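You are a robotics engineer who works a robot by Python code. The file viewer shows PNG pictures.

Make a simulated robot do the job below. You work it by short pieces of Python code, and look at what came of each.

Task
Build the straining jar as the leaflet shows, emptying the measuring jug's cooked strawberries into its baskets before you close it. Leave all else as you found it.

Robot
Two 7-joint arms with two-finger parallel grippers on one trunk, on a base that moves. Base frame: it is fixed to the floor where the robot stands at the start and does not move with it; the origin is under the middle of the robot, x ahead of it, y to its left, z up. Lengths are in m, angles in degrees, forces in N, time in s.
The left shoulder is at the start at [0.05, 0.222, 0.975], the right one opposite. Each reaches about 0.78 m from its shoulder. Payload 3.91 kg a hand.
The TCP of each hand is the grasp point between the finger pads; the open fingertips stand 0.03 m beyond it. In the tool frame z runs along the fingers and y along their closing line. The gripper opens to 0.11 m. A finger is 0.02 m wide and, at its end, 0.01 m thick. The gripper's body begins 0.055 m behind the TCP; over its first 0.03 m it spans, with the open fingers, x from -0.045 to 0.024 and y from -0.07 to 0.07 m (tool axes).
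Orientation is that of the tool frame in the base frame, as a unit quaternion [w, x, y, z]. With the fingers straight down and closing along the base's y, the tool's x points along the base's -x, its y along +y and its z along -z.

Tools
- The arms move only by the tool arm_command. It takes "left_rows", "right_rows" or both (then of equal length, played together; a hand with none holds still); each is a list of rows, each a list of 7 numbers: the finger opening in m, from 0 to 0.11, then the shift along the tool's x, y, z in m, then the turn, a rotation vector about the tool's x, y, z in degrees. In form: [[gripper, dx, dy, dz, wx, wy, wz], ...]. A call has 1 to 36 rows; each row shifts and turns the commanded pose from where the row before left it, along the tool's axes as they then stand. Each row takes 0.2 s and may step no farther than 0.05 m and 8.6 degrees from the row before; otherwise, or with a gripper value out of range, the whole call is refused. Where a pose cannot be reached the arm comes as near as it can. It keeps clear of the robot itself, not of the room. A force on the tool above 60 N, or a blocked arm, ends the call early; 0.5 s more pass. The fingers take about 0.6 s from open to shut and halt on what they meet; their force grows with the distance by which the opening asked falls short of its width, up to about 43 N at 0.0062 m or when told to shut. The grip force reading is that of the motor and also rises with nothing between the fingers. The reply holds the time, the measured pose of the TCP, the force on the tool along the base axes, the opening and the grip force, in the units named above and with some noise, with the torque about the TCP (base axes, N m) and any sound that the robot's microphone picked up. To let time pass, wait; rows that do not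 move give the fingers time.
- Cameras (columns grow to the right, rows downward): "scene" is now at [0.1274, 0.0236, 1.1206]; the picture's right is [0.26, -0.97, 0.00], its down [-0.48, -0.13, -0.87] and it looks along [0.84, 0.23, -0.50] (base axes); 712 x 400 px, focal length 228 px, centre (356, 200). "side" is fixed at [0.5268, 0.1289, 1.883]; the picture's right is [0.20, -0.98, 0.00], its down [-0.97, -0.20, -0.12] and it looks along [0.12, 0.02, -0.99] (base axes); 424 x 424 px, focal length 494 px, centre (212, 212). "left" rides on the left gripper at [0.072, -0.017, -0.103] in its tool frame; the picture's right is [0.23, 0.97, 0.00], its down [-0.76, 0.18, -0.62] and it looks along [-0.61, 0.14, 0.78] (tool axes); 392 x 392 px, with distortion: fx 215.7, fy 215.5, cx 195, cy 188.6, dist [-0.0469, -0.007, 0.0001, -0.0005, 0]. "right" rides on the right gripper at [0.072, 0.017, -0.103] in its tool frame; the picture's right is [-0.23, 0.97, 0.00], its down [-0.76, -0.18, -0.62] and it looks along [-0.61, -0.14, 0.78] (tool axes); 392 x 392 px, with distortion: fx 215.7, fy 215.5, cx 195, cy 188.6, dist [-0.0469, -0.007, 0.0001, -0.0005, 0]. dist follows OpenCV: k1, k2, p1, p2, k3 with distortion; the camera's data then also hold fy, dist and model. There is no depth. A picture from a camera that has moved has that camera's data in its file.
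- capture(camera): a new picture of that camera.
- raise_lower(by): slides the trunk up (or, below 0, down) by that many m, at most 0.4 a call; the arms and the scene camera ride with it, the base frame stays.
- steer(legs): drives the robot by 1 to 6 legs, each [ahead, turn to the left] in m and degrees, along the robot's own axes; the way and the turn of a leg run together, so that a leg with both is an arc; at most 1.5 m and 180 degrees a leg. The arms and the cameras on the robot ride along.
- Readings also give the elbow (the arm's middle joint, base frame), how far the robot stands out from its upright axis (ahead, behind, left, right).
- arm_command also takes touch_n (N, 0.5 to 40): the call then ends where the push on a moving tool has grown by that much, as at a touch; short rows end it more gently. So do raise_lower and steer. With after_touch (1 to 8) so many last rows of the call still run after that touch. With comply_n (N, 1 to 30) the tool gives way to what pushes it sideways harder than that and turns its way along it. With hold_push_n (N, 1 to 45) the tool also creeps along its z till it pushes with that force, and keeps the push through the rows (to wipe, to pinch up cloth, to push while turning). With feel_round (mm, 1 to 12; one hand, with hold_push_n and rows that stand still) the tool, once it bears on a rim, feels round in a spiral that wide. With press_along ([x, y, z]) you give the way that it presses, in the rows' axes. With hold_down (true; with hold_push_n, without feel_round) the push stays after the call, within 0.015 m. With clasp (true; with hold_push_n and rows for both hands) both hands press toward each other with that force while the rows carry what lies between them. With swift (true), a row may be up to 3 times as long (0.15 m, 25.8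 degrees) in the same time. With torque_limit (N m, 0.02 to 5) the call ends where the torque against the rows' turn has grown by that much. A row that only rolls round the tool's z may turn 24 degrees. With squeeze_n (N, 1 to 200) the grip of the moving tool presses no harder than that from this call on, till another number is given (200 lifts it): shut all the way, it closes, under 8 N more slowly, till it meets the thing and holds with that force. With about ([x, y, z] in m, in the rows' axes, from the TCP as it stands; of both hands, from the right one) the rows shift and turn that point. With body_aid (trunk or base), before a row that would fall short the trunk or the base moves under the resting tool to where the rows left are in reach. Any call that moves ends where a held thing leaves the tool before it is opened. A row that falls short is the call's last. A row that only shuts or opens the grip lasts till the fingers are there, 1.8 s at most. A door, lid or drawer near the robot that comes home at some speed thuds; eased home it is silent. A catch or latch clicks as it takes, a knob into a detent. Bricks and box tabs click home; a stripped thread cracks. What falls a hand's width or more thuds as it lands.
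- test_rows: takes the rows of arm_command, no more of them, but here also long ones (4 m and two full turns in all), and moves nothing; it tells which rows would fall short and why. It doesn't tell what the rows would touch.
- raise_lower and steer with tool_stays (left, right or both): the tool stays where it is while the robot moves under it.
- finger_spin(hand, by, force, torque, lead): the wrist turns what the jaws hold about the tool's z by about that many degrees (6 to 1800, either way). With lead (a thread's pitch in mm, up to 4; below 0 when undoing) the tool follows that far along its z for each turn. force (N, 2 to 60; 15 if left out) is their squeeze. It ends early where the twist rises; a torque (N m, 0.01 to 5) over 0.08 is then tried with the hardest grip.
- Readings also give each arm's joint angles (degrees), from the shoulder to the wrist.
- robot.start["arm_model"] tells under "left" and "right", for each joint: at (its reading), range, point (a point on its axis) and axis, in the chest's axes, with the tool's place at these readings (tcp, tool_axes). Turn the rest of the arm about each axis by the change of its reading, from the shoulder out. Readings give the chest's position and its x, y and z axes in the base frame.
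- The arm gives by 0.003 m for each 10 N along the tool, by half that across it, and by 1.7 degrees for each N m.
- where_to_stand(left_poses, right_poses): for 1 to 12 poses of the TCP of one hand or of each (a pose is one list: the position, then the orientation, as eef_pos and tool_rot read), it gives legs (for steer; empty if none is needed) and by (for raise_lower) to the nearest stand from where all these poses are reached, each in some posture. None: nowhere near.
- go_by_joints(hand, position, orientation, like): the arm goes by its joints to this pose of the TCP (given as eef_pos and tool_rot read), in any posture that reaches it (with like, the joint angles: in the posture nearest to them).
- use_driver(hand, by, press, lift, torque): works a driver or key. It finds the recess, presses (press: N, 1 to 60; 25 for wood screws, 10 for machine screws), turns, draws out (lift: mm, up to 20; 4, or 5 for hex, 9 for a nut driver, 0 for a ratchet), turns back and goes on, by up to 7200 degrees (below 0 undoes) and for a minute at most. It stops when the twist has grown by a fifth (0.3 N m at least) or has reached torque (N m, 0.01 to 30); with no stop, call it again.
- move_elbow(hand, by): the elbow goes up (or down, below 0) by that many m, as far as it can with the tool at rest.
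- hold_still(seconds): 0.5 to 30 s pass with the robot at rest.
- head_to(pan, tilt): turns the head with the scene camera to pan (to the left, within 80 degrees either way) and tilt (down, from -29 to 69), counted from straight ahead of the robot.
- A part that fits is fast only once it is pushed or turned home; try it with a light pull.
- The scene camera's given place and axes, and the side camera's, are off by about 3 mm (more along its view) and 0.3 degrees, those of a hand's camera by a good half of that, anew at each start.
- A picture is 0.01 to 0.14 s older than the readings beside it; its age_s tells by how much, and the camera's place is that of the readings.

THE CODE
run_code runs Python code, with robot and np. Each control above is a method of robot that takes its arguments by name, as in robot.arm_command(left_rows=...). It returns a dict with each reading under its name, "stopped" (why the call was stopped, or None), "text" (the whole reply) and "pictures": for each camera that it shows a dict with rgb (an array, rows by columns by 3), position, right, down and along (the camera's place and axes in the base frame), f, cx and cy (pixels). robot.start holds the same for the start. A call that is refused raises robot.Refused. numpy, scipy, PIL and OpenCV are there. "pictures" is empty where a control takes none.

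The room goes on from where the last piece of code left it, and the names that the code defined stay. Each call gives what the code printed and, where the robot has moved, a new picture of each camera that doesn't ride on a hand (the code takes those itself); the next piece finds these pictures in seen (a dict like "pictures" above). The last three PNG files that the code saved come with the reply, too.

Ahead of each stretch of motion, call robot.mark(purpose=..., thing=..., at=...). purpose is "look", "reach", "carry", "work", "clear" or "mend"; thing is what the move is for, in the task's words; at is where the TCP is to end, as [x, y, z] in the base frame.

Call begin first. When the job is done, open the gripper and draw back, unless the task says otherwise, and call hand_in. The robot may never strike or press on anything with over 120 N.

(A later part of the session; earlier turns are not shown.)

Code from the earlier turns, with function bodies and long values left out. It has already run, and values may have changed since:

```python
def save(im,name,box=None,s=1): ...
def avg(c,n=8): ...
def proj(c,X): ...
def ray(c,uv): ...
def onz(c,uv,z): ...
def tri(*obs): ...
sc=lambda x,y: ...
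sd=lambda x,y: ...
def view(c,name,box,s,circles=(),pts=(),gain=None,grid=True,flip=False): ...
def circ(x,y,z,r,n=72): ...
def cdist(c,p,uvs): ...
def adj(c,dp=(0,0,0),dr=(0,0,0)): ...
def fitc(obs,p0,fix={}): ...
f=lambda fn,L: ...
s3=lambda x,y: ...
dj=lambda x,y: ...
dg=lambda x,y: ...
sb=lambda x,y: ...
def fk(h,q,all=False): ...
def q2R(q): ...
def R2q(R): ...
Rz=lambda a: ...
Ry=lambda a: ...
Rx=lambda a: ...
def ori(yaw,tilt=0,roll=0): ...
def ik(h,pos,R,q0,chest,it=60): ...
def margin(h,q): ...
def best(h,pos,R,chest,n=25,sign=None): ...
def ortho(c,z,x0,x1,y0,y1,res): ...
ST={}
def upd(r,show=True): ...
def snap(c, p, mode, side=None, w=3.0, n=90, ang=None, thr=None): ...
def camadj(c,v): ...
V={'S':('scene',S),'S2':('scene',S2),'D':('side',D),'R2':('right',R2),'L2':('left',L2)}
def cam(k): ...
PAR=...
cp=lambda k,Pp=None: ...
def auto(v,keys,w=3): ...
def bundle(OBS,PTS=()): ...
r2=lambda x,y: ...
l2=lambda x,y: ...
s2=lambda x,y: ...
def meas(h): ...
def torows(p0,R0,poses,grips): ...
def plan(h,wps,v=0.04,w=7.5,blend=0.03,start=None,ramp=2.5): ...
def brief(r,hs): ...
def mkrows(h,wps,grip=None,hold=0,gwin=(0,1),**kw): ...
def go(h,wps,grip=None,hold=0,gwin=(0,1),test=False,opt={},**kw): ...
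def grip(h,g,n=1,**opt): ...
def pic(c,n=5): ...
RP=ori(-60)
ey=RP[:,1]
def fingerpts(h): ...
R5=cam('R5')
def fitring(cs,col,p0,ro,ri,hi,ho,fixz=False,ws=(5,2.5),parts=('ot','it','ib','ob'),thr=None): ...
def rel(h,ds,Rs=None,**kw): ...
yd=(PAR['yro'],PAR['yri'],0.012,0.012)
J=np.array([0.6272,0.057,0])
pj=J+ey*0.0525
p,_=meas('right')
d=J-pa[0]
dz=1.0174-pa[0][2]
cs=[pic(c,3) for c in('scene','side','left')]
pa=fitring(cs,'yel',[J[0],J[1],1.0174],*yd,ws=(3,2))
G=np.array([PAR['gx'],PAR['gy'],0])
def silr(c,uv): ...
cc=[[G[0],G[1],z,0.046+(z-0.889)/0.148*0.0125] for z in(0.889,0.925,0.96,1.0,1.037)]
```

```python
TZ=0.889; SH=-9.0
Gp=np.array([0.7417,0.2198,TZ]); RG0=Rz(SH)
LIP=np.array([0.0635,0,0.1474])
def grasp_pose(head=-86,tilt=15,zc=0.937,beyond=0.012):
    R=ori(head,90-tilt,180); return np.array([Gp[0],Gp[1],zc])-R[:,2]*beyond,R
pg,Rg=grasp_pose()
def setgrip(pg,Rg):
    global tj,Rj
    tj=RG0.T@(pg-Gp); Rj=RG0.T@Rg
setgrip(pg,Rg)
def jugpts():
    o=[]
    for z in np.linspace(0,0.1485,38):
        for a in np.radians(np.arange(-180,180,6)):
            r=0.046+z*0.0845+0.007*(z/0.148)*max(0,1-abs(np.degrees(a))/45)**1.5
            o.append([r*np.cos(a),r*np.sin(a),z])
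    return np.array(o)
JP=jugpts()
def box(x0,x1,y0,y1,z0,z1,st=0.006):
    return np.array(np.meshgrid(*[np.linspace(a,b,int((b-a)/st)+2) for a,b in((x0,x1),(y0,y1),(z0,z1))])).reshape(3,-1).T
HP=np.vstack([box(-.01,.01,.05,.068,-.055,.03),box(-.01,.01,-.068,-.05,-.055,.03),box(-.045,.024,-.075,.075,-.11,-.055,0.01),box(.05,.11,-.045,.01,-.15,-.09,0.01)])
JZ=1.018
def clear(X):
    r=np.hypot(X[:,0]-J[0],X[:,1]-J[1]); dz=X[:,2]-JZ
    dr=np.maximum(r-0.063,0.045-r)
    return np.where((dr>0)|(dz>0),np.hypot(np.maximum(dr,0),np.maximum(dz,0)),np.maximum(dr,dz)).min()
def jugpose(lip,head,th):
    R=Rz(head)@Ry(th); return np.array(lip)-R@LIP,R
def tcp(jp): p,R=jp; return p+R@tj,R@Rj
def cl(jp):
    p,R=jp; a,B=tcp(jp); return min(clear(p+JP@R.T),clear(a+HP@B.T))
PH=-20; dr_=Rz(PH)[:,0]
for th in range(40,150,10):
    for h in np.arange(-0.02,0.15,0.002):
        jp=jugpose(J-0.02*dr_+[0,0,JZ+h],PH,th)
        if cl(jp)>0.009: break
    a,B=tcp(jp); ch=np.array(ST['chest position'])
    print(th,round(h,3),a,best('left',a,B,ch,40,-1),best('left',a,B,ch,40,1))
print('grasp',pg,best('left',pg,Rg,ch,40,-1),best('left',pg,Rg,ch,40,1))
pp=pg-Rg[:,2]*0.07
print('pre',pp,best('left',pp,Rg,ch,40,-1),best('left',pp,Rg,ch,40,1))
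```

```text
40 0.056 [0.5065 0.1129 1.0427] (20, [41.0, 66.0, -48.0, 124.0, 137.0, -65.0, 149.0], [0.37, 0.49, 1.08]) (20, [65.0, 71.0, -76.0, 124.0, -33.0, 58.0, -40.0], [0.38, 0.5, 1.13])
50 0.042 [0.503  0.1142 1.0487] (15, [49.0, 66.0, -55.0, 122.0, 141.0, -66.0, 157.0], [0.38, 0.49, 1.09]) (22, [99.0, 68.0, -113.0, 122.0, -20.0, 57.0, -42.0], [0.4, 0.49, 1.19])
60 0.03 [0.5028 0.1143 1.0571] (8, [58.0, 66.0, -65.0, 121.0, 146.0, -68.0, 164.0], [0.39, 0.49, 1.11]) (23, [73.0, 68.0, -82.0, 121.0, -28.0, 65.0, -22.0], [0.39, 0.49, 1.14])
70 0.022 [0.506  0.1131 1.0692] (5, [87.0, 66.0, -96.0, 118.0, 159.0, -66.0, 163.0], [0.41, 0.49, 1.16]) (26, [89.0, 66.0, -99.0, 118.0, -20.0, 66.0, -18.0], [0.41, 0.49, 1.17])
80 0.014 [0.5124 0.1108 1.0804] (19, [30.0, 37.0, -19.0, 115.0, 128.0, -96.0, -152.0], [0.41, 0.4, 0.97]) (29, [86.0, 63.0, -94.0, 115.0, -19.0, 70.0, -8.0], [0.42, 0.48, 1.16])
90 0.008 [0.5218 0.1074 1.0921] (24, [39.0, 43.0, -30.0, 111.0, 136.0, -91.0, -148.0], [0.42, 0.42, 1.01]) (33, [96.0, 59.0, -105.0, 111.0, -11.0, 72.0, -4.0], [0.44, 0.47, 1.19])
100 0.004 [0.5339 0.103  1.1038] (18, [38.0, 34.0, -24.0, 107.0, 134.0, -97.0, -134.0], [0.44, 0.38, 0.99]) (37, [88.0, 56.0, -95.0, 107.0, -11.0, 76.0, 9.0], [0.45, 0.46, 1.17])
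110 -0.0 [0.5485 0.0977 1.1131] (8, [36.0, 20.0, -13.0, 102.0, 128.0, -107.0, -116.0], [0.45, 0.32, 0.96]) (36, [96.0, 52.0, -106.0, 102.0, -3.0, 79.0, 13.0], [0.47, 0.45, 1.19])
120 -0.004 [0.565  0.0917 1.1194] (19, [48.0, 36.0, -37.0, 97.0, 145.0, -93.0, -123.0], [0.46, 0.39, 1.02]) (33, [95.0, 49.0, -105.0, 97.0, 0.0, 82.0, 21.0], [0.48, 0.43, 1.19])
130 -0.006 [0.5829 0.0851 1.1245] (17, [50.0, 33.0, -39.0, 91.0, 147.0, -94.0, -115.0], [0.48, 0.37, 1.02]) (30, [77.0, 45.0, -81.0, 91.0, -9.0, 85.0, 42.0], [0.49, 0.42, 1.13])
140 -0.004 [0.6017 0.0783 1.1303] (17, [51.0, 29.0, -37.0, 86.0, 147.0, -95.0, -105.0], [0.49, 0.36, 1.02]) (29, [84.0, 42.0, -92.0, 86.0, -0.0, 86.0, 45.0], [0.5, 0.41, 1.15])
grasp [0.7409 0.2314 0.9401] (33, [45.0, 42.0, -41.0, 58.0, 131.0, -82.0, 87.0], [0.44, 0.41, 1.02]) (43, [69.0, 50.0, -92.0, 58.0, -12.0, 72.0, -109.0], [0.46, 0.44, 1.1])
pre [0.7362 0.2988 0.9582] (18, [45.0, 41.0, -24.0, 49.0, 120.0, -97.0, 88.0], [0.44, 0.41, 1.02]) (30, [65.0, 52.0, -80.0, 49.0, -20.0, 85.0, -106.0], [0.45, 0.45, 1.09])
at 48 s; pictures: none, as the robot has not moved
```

```python
robot.mark(purpose='clear',thing='yellow basket',at=[0.671,0.083,1.09])
grip('right',0.03)
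RL=ori(4,27,180); KN=np.array([PAR['lx'],PAR['ly'],0.9565])
pl=KN-RL[:,2]*0.085
robot.mark(purpose='reach',thing='green lid',at=[float(x) for x in pl])
p,_=meas('right')
W=[([p[0],p[1],1.09],RP),(pl,RL)]
go('right',W,grip=0.07,gwin=(0.2,0.8),test=True)
go('right',W,grip=0.07,gwin=(0.2,0.8),blend=0.025)
cs=[pic(c,4) for c in('scene','side','left')]
pa=fitring(cs,'yel',[J[0],J[1],1.0174],*yd,ws=(3,2));print(pa); YL=pa[0]
V['R9']=('right',avg('right'))
view(cam('R9'),'a.png',(60,0,330,250),4,[cp('lot')])
view(cs[1],'b.png',(215,180,305,270),8,[[*YL,PAR['yri']]])
view(cs[0],'c.png',(325,230,435,360),7)
q0=np.array(ST['left_joint angles']); ch=np.array(ST['chest position'])
pfree=np.array([0.715,0.335,1.06])
b=best('left',pfree,Rg,ch,60,1); print(b)
for s in np.linspace(0,1,11):
    a,B,pts,_=fk('left',q0+(np.array(b[1])-q0)*s,True); print(round(s,1),a+ch,B[:,2],pts[3]+ch,pts[5]+ch)
```

```text
right t 48.6 pos [0.6712, 0.0826, 1.0392] rot [-0.001, 0.498, 0.867, 0.002] F [0.5, 0.3, -0.3] T [0.03, -0.01, -0.02] w 0.0304 g 0.0 q [111.3, -5.8, -110.0, 68.1, -61.5, 78.6, -53.1] elb [0.5428, -0.174, 1.2723]
 chest [0.2184, 0.0005, 1.1739] ['left_mean force: [-0.11, 0.04, -0.18]', 'right_mean force: [0.05, 0.22, -0.04]', "right joints allow a turn about the tool's z of: [220.0, -120.0]", 'stops so far: 1']
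19 every row is in reach
right t 52.9 pos [0.8715, -0.1672, 1.0307] rot [-0.006, 0.973, 0.032, 0.231] F [0.1, 0.6, -0.4] T [-0.01, 0.0, -0.01] w 0.0704 g 0.0 q [109.8, 20.3, -124.7, 62.5, -76.0, 53.4, 35.9] elb [0.5423, -0.3088, 1.2624]
 chest [0.2184, 0.0004, 1.174] ["right joints allow a turn about the tool's z of: [140.0, -200.0]", 'stops so far: 1']
(array([0.6261, 0.0564, 1.0184]), 0.21, 455)
(27, [82.0, 63.0, -91.0, 59.0, -14.0, 88.0, -98.0], [0.42, 0.48, 1.15])
0.0 [0.5518 0.2284 1.3582] [-0.0002  0.0006 -1.    ] [0.3363 0.3733 1.4223] [0.5519 0.2284 1.5482]
0.1 [0.6194 0.3403 1.3839] [ 0.4578  0.0041 -0.8891] [0.2966 0.4118 1.4029] [0.5325 0.3396 1.5529]
0.2 [0.6477 0.482  1.4097] [ 0.7477  0.1903 -0.6362] [0.2647 0.446  1.3716] [0.5056 0.4459 1.5307]
0.3 [0.6425 0.6152 1.4147] [ 0.8416  0.4095 -0.3522] [0.2442 0.4748 1.3315] [0.4826 0.5375 1.4817]
0.4 [0.6317 0.7091 1.3946] [ 0.8363  0.5405 -0.0922] [0.2371 0.497  1.2866] [0.4728 0.6065 1.4123]
0.5 [0.6419 0.748  1.3566] [0.8419 0.5245 0.1266] [0.2442 0.5121 1.2417] [0.4819 0.6483 1.3327]
0.6 [0.6806 0.7266 1.3085] [0.8967 0.3402 0.2832] [0.2647 0.5196 1.2014] [0.5102 0.6619 1.2548]
0.7 [0.7319 0.6483 1.2535] [ 0.9399 -0.0079  0.3415] [0.2963 0.5195 1.1699] [0.5533 0.6497 1.1887]
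0.8 [0.7662 0.5309 1.1914] [ 0.851  -0.4533  0.2651] [0.3355 0.5123 1.1503] [0.6044 0.6169 1.1411]
0.9 [0.7597 0.4117 1.1233] [ 0.5451 -0.8371  0.0456] [0.3781 0.4984 1.1444] [0.656  0.5707 1.1146]
1.0 [0.7144 0.3358 1.0589] [ 0.0628 -0.963  -0.2622] [0.4199 0.4787 1.1525] [0.7024 0.5188 1.1087]
at 53 s; pictures: scene, side, a.png, b.png, c.png
```

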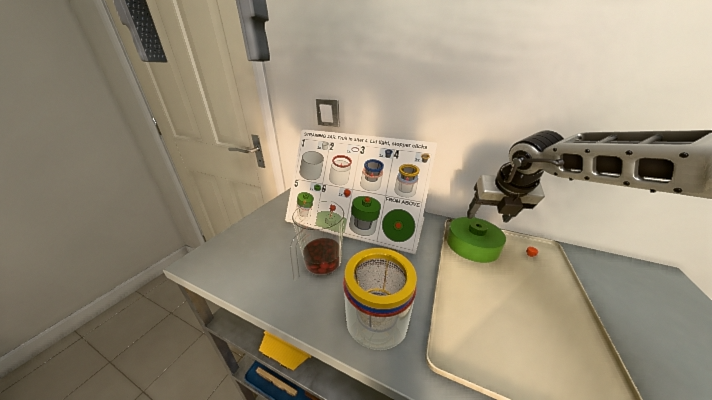

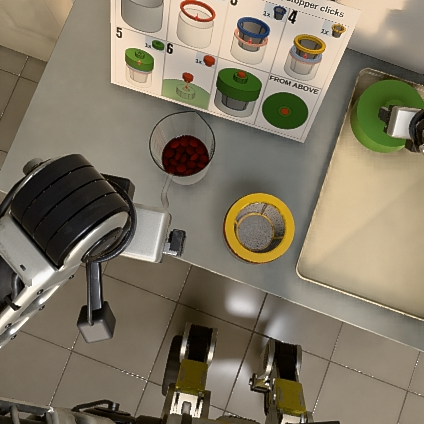

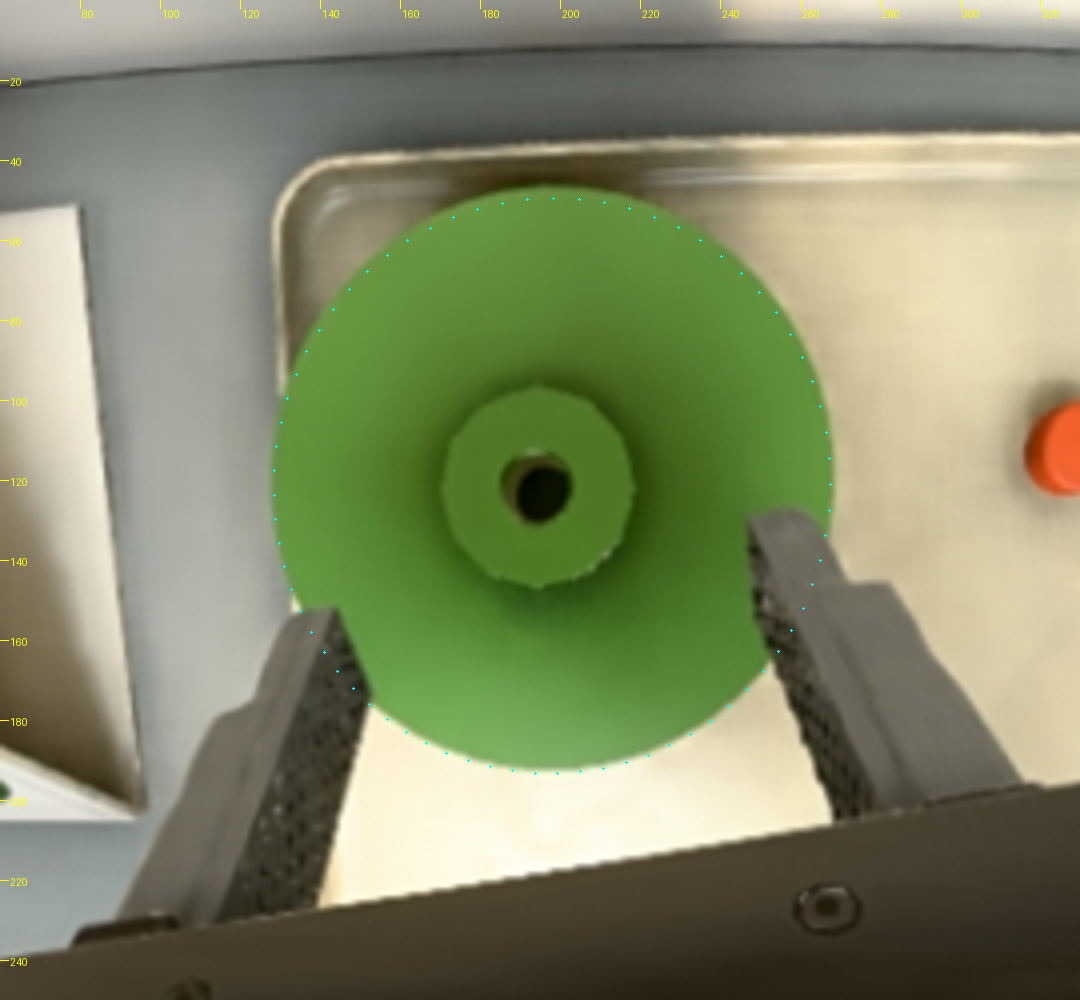

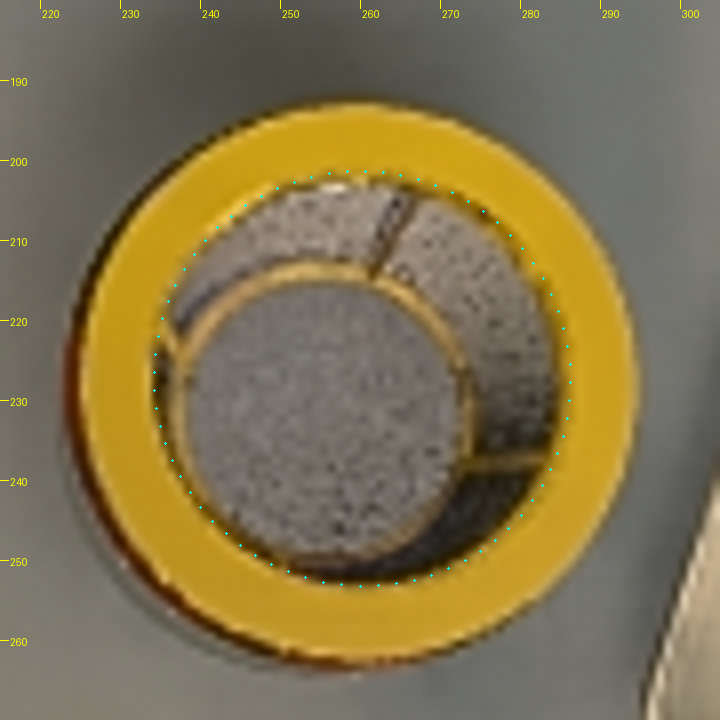

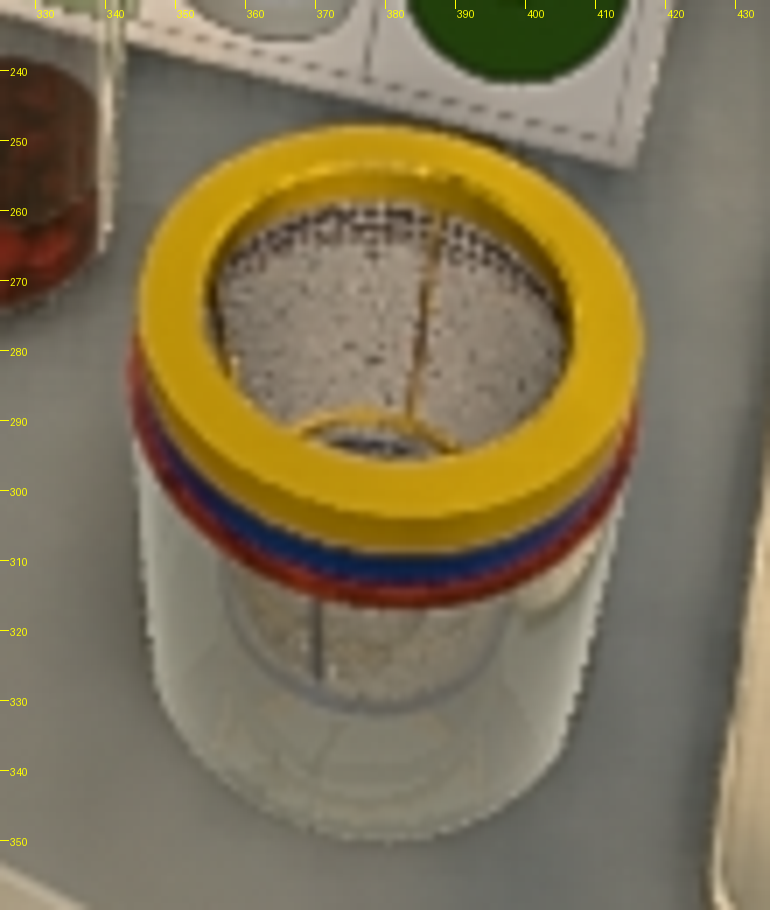

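```python
Dpre=pic('side',8); Spre=pic('scene',8)
pfree=np.array([0.69,0.42,1.16])
b=best('left',pfree,Rg,ch,80,1); print(b)
robot.mark(purpose='reach',thing='measuring jug',at=[float(x) for x in pg])
try:
    r=upd(robot.go_by_joints(hand='left',position=pfree.tolist(),orientation=R2q(Rg),like=b[1]),False); brief(r,['left'])
except robot.Refused as e: print('refused',e)
```

```text
(8, [115.0, 60.0, -135.0, 43.0, 8.0, 107.0, -101.0], [0.42, 0.47, 1.23])
left t 59.0 pos [0.6895, 0.4208, 1.1605] rot [0.414, 0.58, -0.542, 0.445] F [0.7, 0.1, 0.7] T [0.0, 0.01, 0.01] w 0.11 g 0.1 q [111.4, 61.2, -125.9, 42.6, 2.2, 106.9, -98.8] elb [0.4172, 0.4728, 1.2235]
 chest [0.2183, 0.0004, 1.1742] ['stops so far: 1']
at 59 s; pictures: scene, side
```

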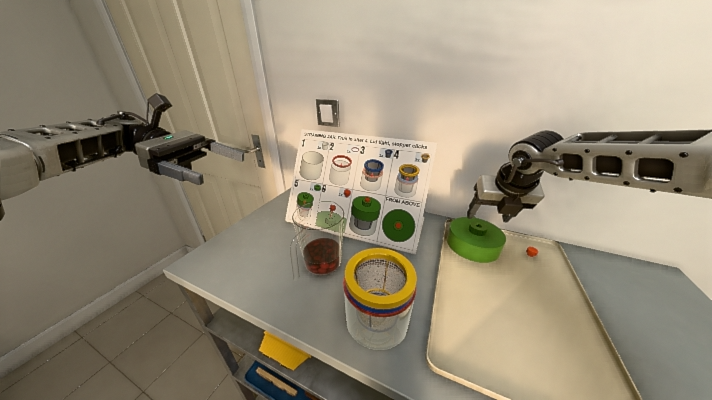

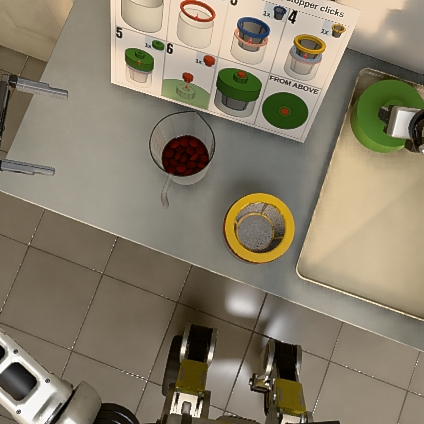

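```python
J=np.array([0.6262,0.0564,0]); JZ=1.018
pp=pg-Rg[:,2]*0.07
seq=[(pg-Rg[:,2]*0.11,Rg),(pp,Rg),(pg,Rg),(pg+[-0.02,0,0.05],Rg)]
seq.append(tcp((np.array([0.56,0.19,0.965]),Rz(PH))))
for th,h in((40,.06),(60,.034),(80,.016),(100,.006),(120,0),(150,0)): seq.append(tcp(jugpose(J-0.02*dr_+[0,0,JZ+h],PH,th)))
print(robot.test_rows(left_rows=torows(*meas('left'),seq,[0.11]*len(seq)))['text'])
V['L10']=('left',avg('left')); L10=cam('L10')
cc=[[Gp[0],Gp[1],z,0.046+(z-0.889)/0.148*0.0125] for z in(0.889,0.94,1.037)]
view(L10,'a.png',(0,60,392,300),3.6,cc)
```

```text
every row is in reach
at 59 s; pictures: scene, side, a.png
```

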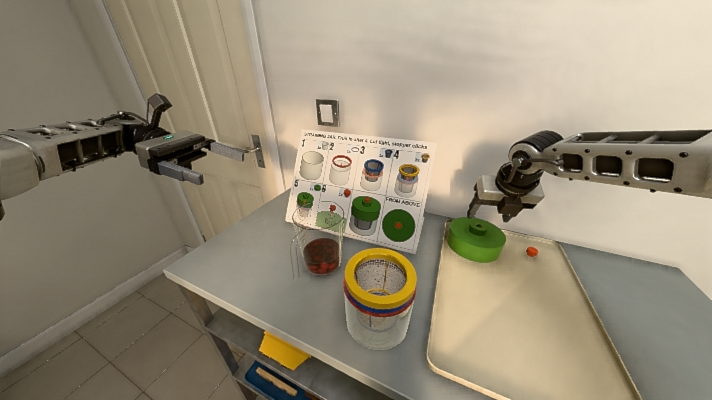

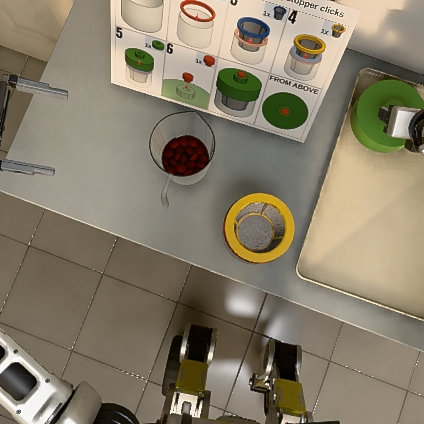

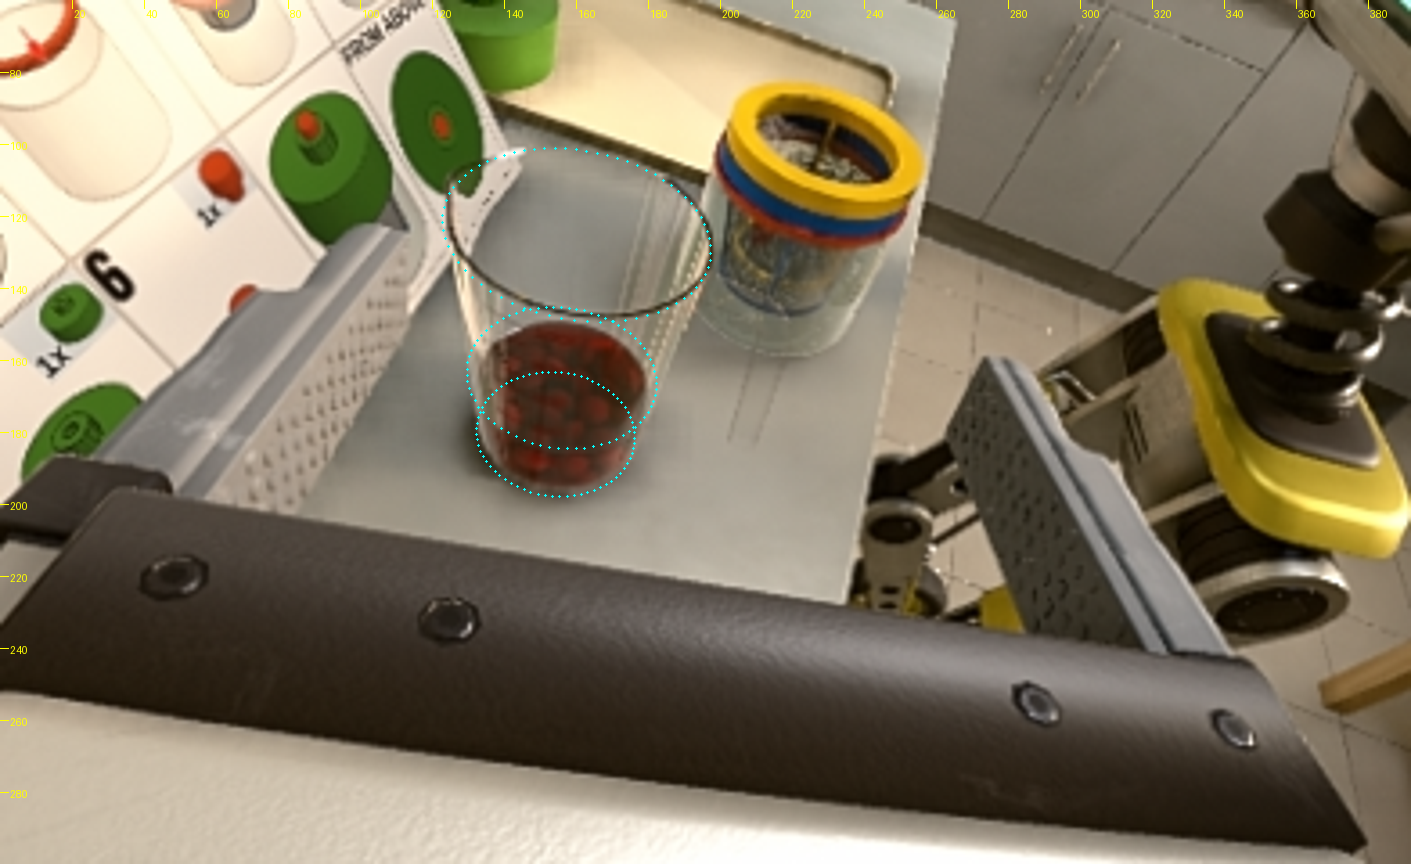

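```python
pp=pg-Rg[:,2]*0.055
go('left',[(pg-Rg[:,2]*0.10,Rg),(pp,Rg)],v=0.035,blend=0.03)
L11=pic('left'); D11=pic('side'); S11=pic('scene')
cc=[[Gp[0],Gp[1],z,0.046+(z-0.889)/0.148*0.0125] for z in(0.889,0.945,1.037)]
view(L11,'a.png',(0,0,392,260),3.6,cc,fingerpts('left'))
view(D11,'b.png',(60,70,230,220),7,cc,fingerpts('left'))
print(pp)
```

```text
left t 61.4 pos [0.7373, 0.2812, 0.9539] rot [0.414, 0.58, -0.543, 0.444] F [0.3, -0.8, 0.0] T [-0.03, 0.0, 0.01] w 0.11 g 0.0 q [82.0, 49.9, -117.2, 51.8, 5.6, 80.7, -117.7] elb [0.4692, 0.4365, 1.1381]
 chest [0.2184, 0.0005, 1.1736] ["left joints allow a turn about the tool's z of: [60.0, -300.0]", 'stops so far: 1']
[0.7372 0.2844 0.9543]
at 61 s; pictures: scene, side, a.png, b.png
```

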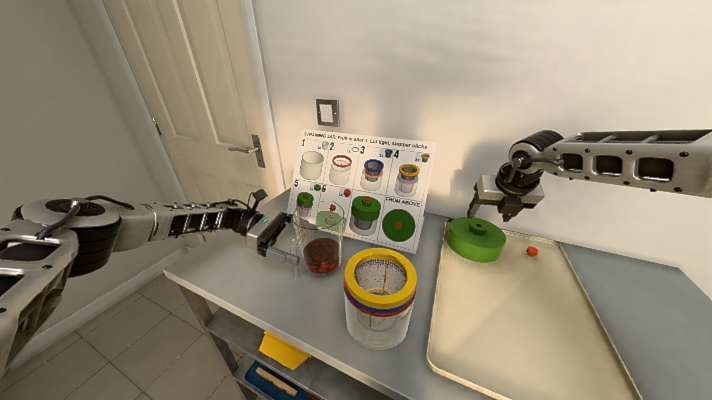

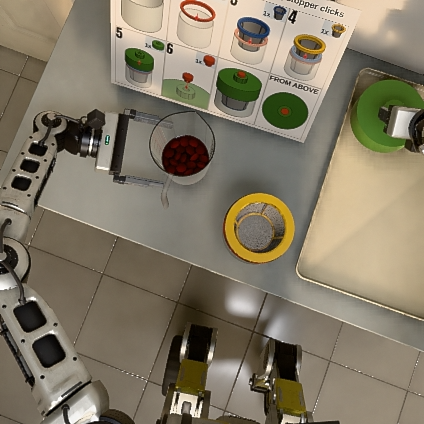

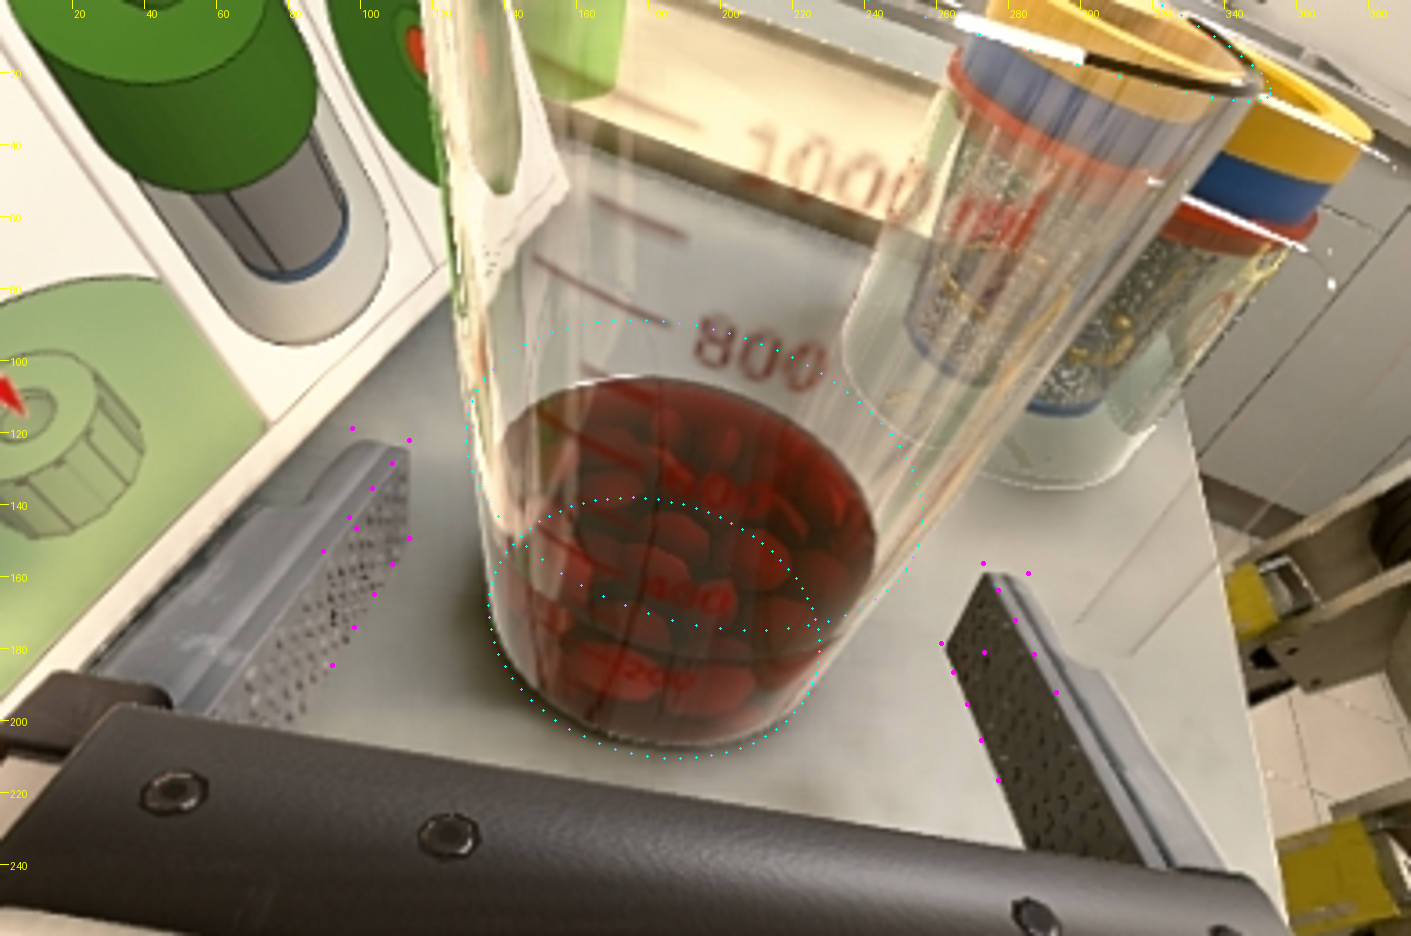

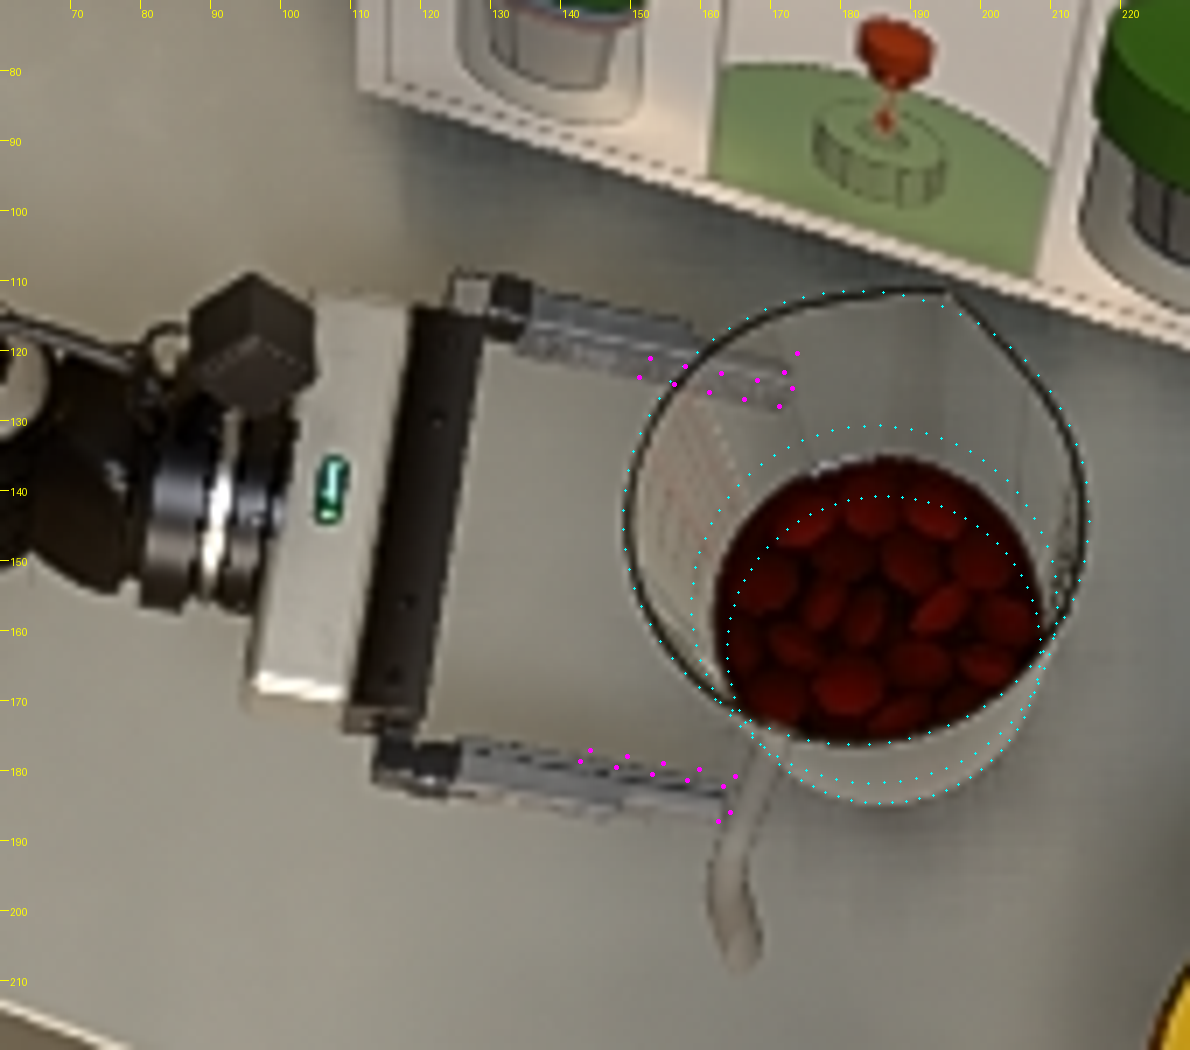

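```python
p,R=meas('left')
go('left',[(p+Rg[:,2]*0.0535,Rg)],v=0.015)
if np.linalg.norm(ST['left_ft_force'])<3: grip('left',0.0,squeeze_n=36)
L12=pic('left'); D12=pic('side'); S12=pic('scene')
view(L12,'a.png',(0,0,392,260),3.6,cc,fingerpts('left'))
view(D12,'b.png',(90,80,230,220),7,cc,fingerpts('left'))
u=snap(D12,cp('gt'),('dark',0),w=3,ang=[(40,300)],thr=15); print(fitc([(D12,u)],cp('gt'),{2:PAR['gzt']}))
u=snap(Dpre,cp('gt'),('dark',0),w=3,ang=[(40,300)],thr=15); print(fitc([(Dpre,u)],cp('gt'),{2:PAR['gzt']}),pg)
```

```text
left t 62.9 pos [0.7402, 0.2311, 0.9397] rot [0.418, 0.58, -0.538, 0.446] F [-0.5, 1.0, 0.8] T [0.01, -0.02, -0.01] w 0.11 g 0.0 q [81.8, 47.1, -118.1, 57.5, 7.9, 72.8, -118.7] elb [0.4804, 0.4263, 1.1332]
 chest [0.2184, 0.0005, 1.1736] ["left joints allow a turn about the tool's z of: [60.0, -300.0]", 'stops so far: 1']
left t 63.7 pos [0.7401, 0.2309, 0.9395] rot [0.417, 0.582, -0.536, 0.447] F [-0.3, -0.3, 0.0] T [0.09, 0.01, 0.03] w 0.0989 g 34.8 q [81.8, 47.4, -118.0, 58.2, 8.0, 72.0, -118.6] elb [0.4818, 0.4276, 1.1306]
 chest [0.2183, 0.0005, 1.1736] ['left_mean force: [-0.09, -0.3, -0.12]', 'right_mean force: [-0.08, 0.12, -0.15]', "left joints allow a turn about the tool's z of: [60.0, -300.0]", 'stops so far: 1']
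(array([0.7417, 0.2203, 1.0364, 0.057 ]), np.float64(0.3698525932196173))
(array([0.7419, 0.22  , 1.0364, 0.0568]), np.float64(0.2450037382373671)) [0.7409 0.2314 0.9401]
at 64 s; pictures: scene, side, a.png, b.png
```

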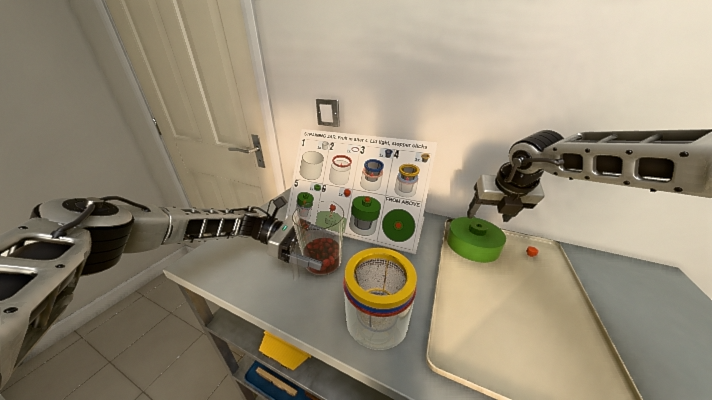

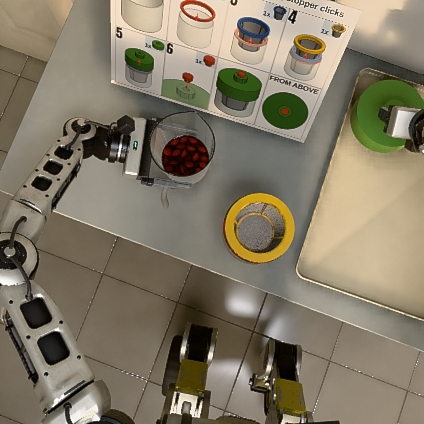

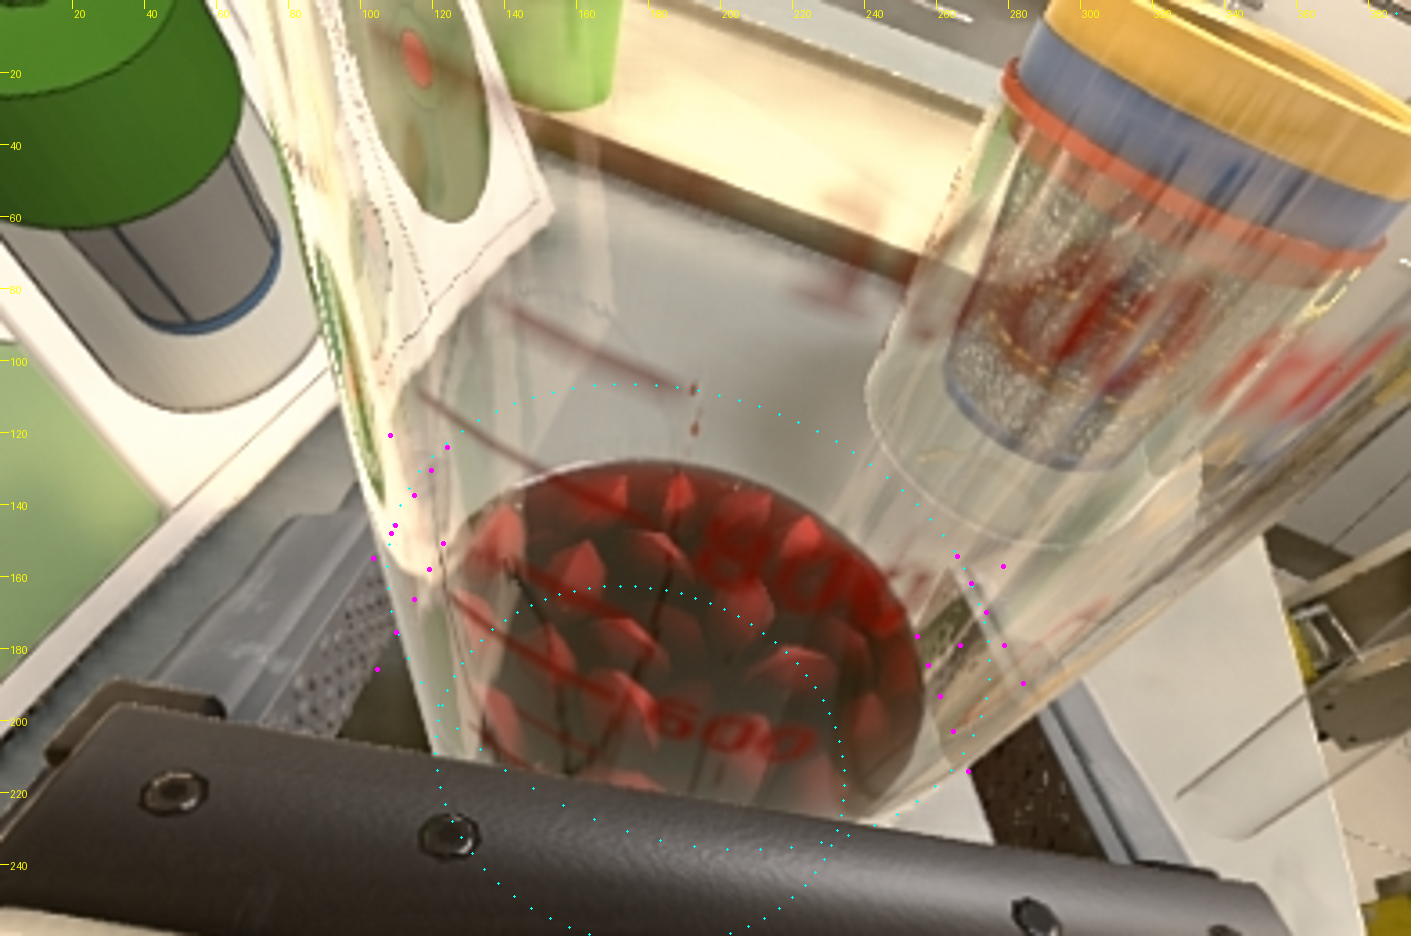

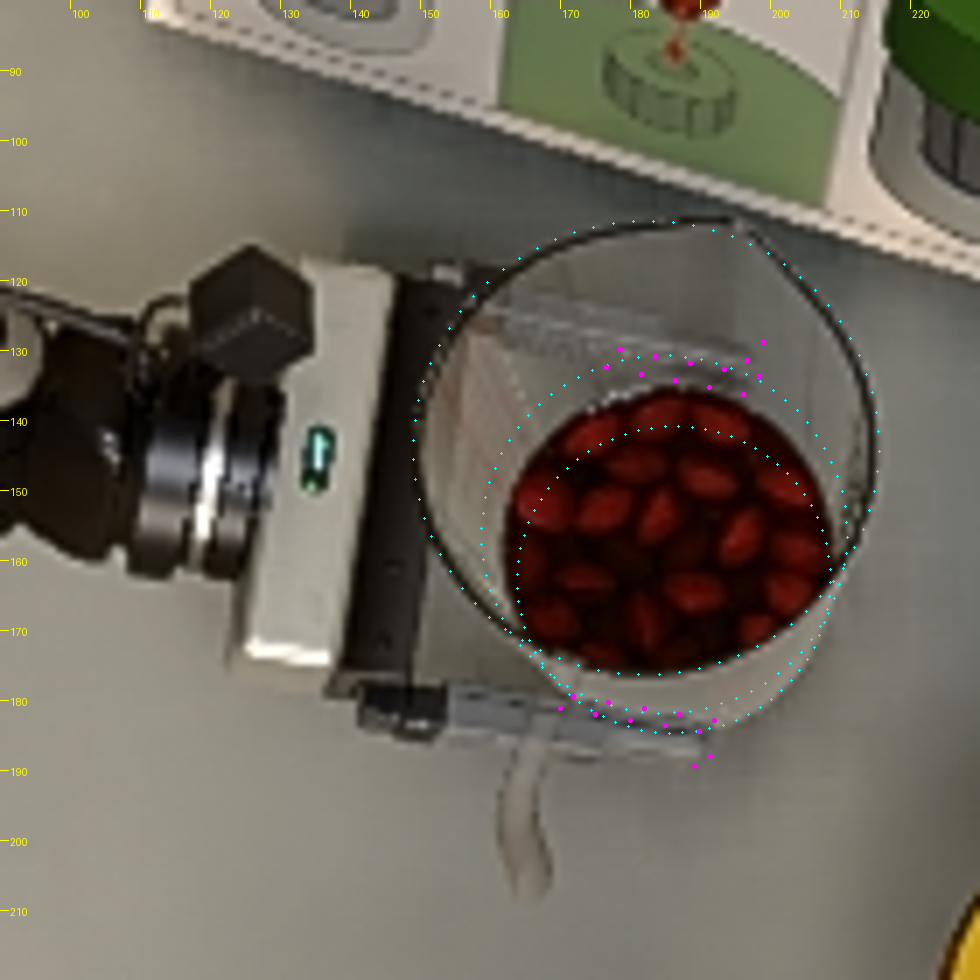

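```python
pgm,Rgm=meas('left'); Gp=np.array([0.7417,0.2201,TZ]); setgrip(pgm,Rgm)
def pourpose(th,off=np.zeros(3)):
    h=np.interp(th,[30,40,50,60,70,80,90,100,110,120,150],[.075,.059,.045,.033,.024,.017,.012,.008,.005,.003,.004])
    b=np.interp(th,[60,100,130],[.022,.02,.016])
    return jugpose(J-b*dr_+[0,0,JZ+h]+off,PH,th)
W=[tcp((Gp+[-0.012,0,0.05],RG0)),tcp((np.array([0.56,0.185,1.0]),Rz(-16)@Ry(12))),tcp(pourpose(45))]
def jug_of(p,R): Rr=R@Rj.T; return p-Rr@tj,Rr
PS=plan('left',W,v=0.025,w=5,blend=0.035)
print(len(PS),[round(cl(jug_of(*x)),3) for x in PS])
robot.mark(purpose='carry',thing='measuring jug',at=[float(x) for x in W[-1][0]])
go('left',W,v=0.025,w=5,blend=0.035,hold=2)
def jugview(tag=''):
    global Lc,Dc,Sc
    Lc=pic('left',2); Dc=pic('side',2); Sc=pic('scene',2)
    p,R=jug_of(*meas('left')); rim=p+JP[-60:]@R.T; bot=p+JP[:60:2]@R.T
    print('lip',p+R@LIP-J-[0,0,JZ],'tilt',np.degrees(np.arccos(R[2,2])))
    view(Dc,'a.png',(170,170,310,320),7,[],list(rim[::2]))
    view(Sc,'b.png',(250,170,450,370),5.5,[],list(rim[::2]))
    view(Lc,'c.png',(0,0,392,260),2.5)
jugview()
```

```text
18 [np.float64(0.08), np.float64(0.079), np.float64(0.073), np.float64(0.063), np.float64(0.051), np.float64(0.039), np.float64(0.031), np.float64(0.026), np.float64(0.025), np.float64(0.025), np.float64(0.025), np.float64(0.021), np.float64(0.011), np.float64(0.007), np.float64(0.007), np.float64(0.012), np.float64(0.014), np.float64(0.014)]
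left t 68.3 pos [0.4998, 0.115, 1.0495] rot [0.567, 0.692, -0.434, 0.106] F [-0.8, 0.2, -5.1] T [0.03, 0.01, 0.02] w 0.0989 g 34.8 q [106.6, 68.7, -122.7, 124.1, -16.6, 53.8, -50.5] elb [0.3886, 0.4925, 1.1996]
 chest [0.2174, 0.0, 1.1763] ['left_mean force: [-0.02, -0.02, -4.25]', 'right_mean force: [0.0, 0.14, -0.09]', "left joints allow a turn about the tool's z of: [130.0, -230.0]", 'stops so far: 1']
lip [-0.0214  0.0088  0.0528] tilt 45.01464437194118
at 71 s; pictures: scene, side, a.png, b.png, c.png
```

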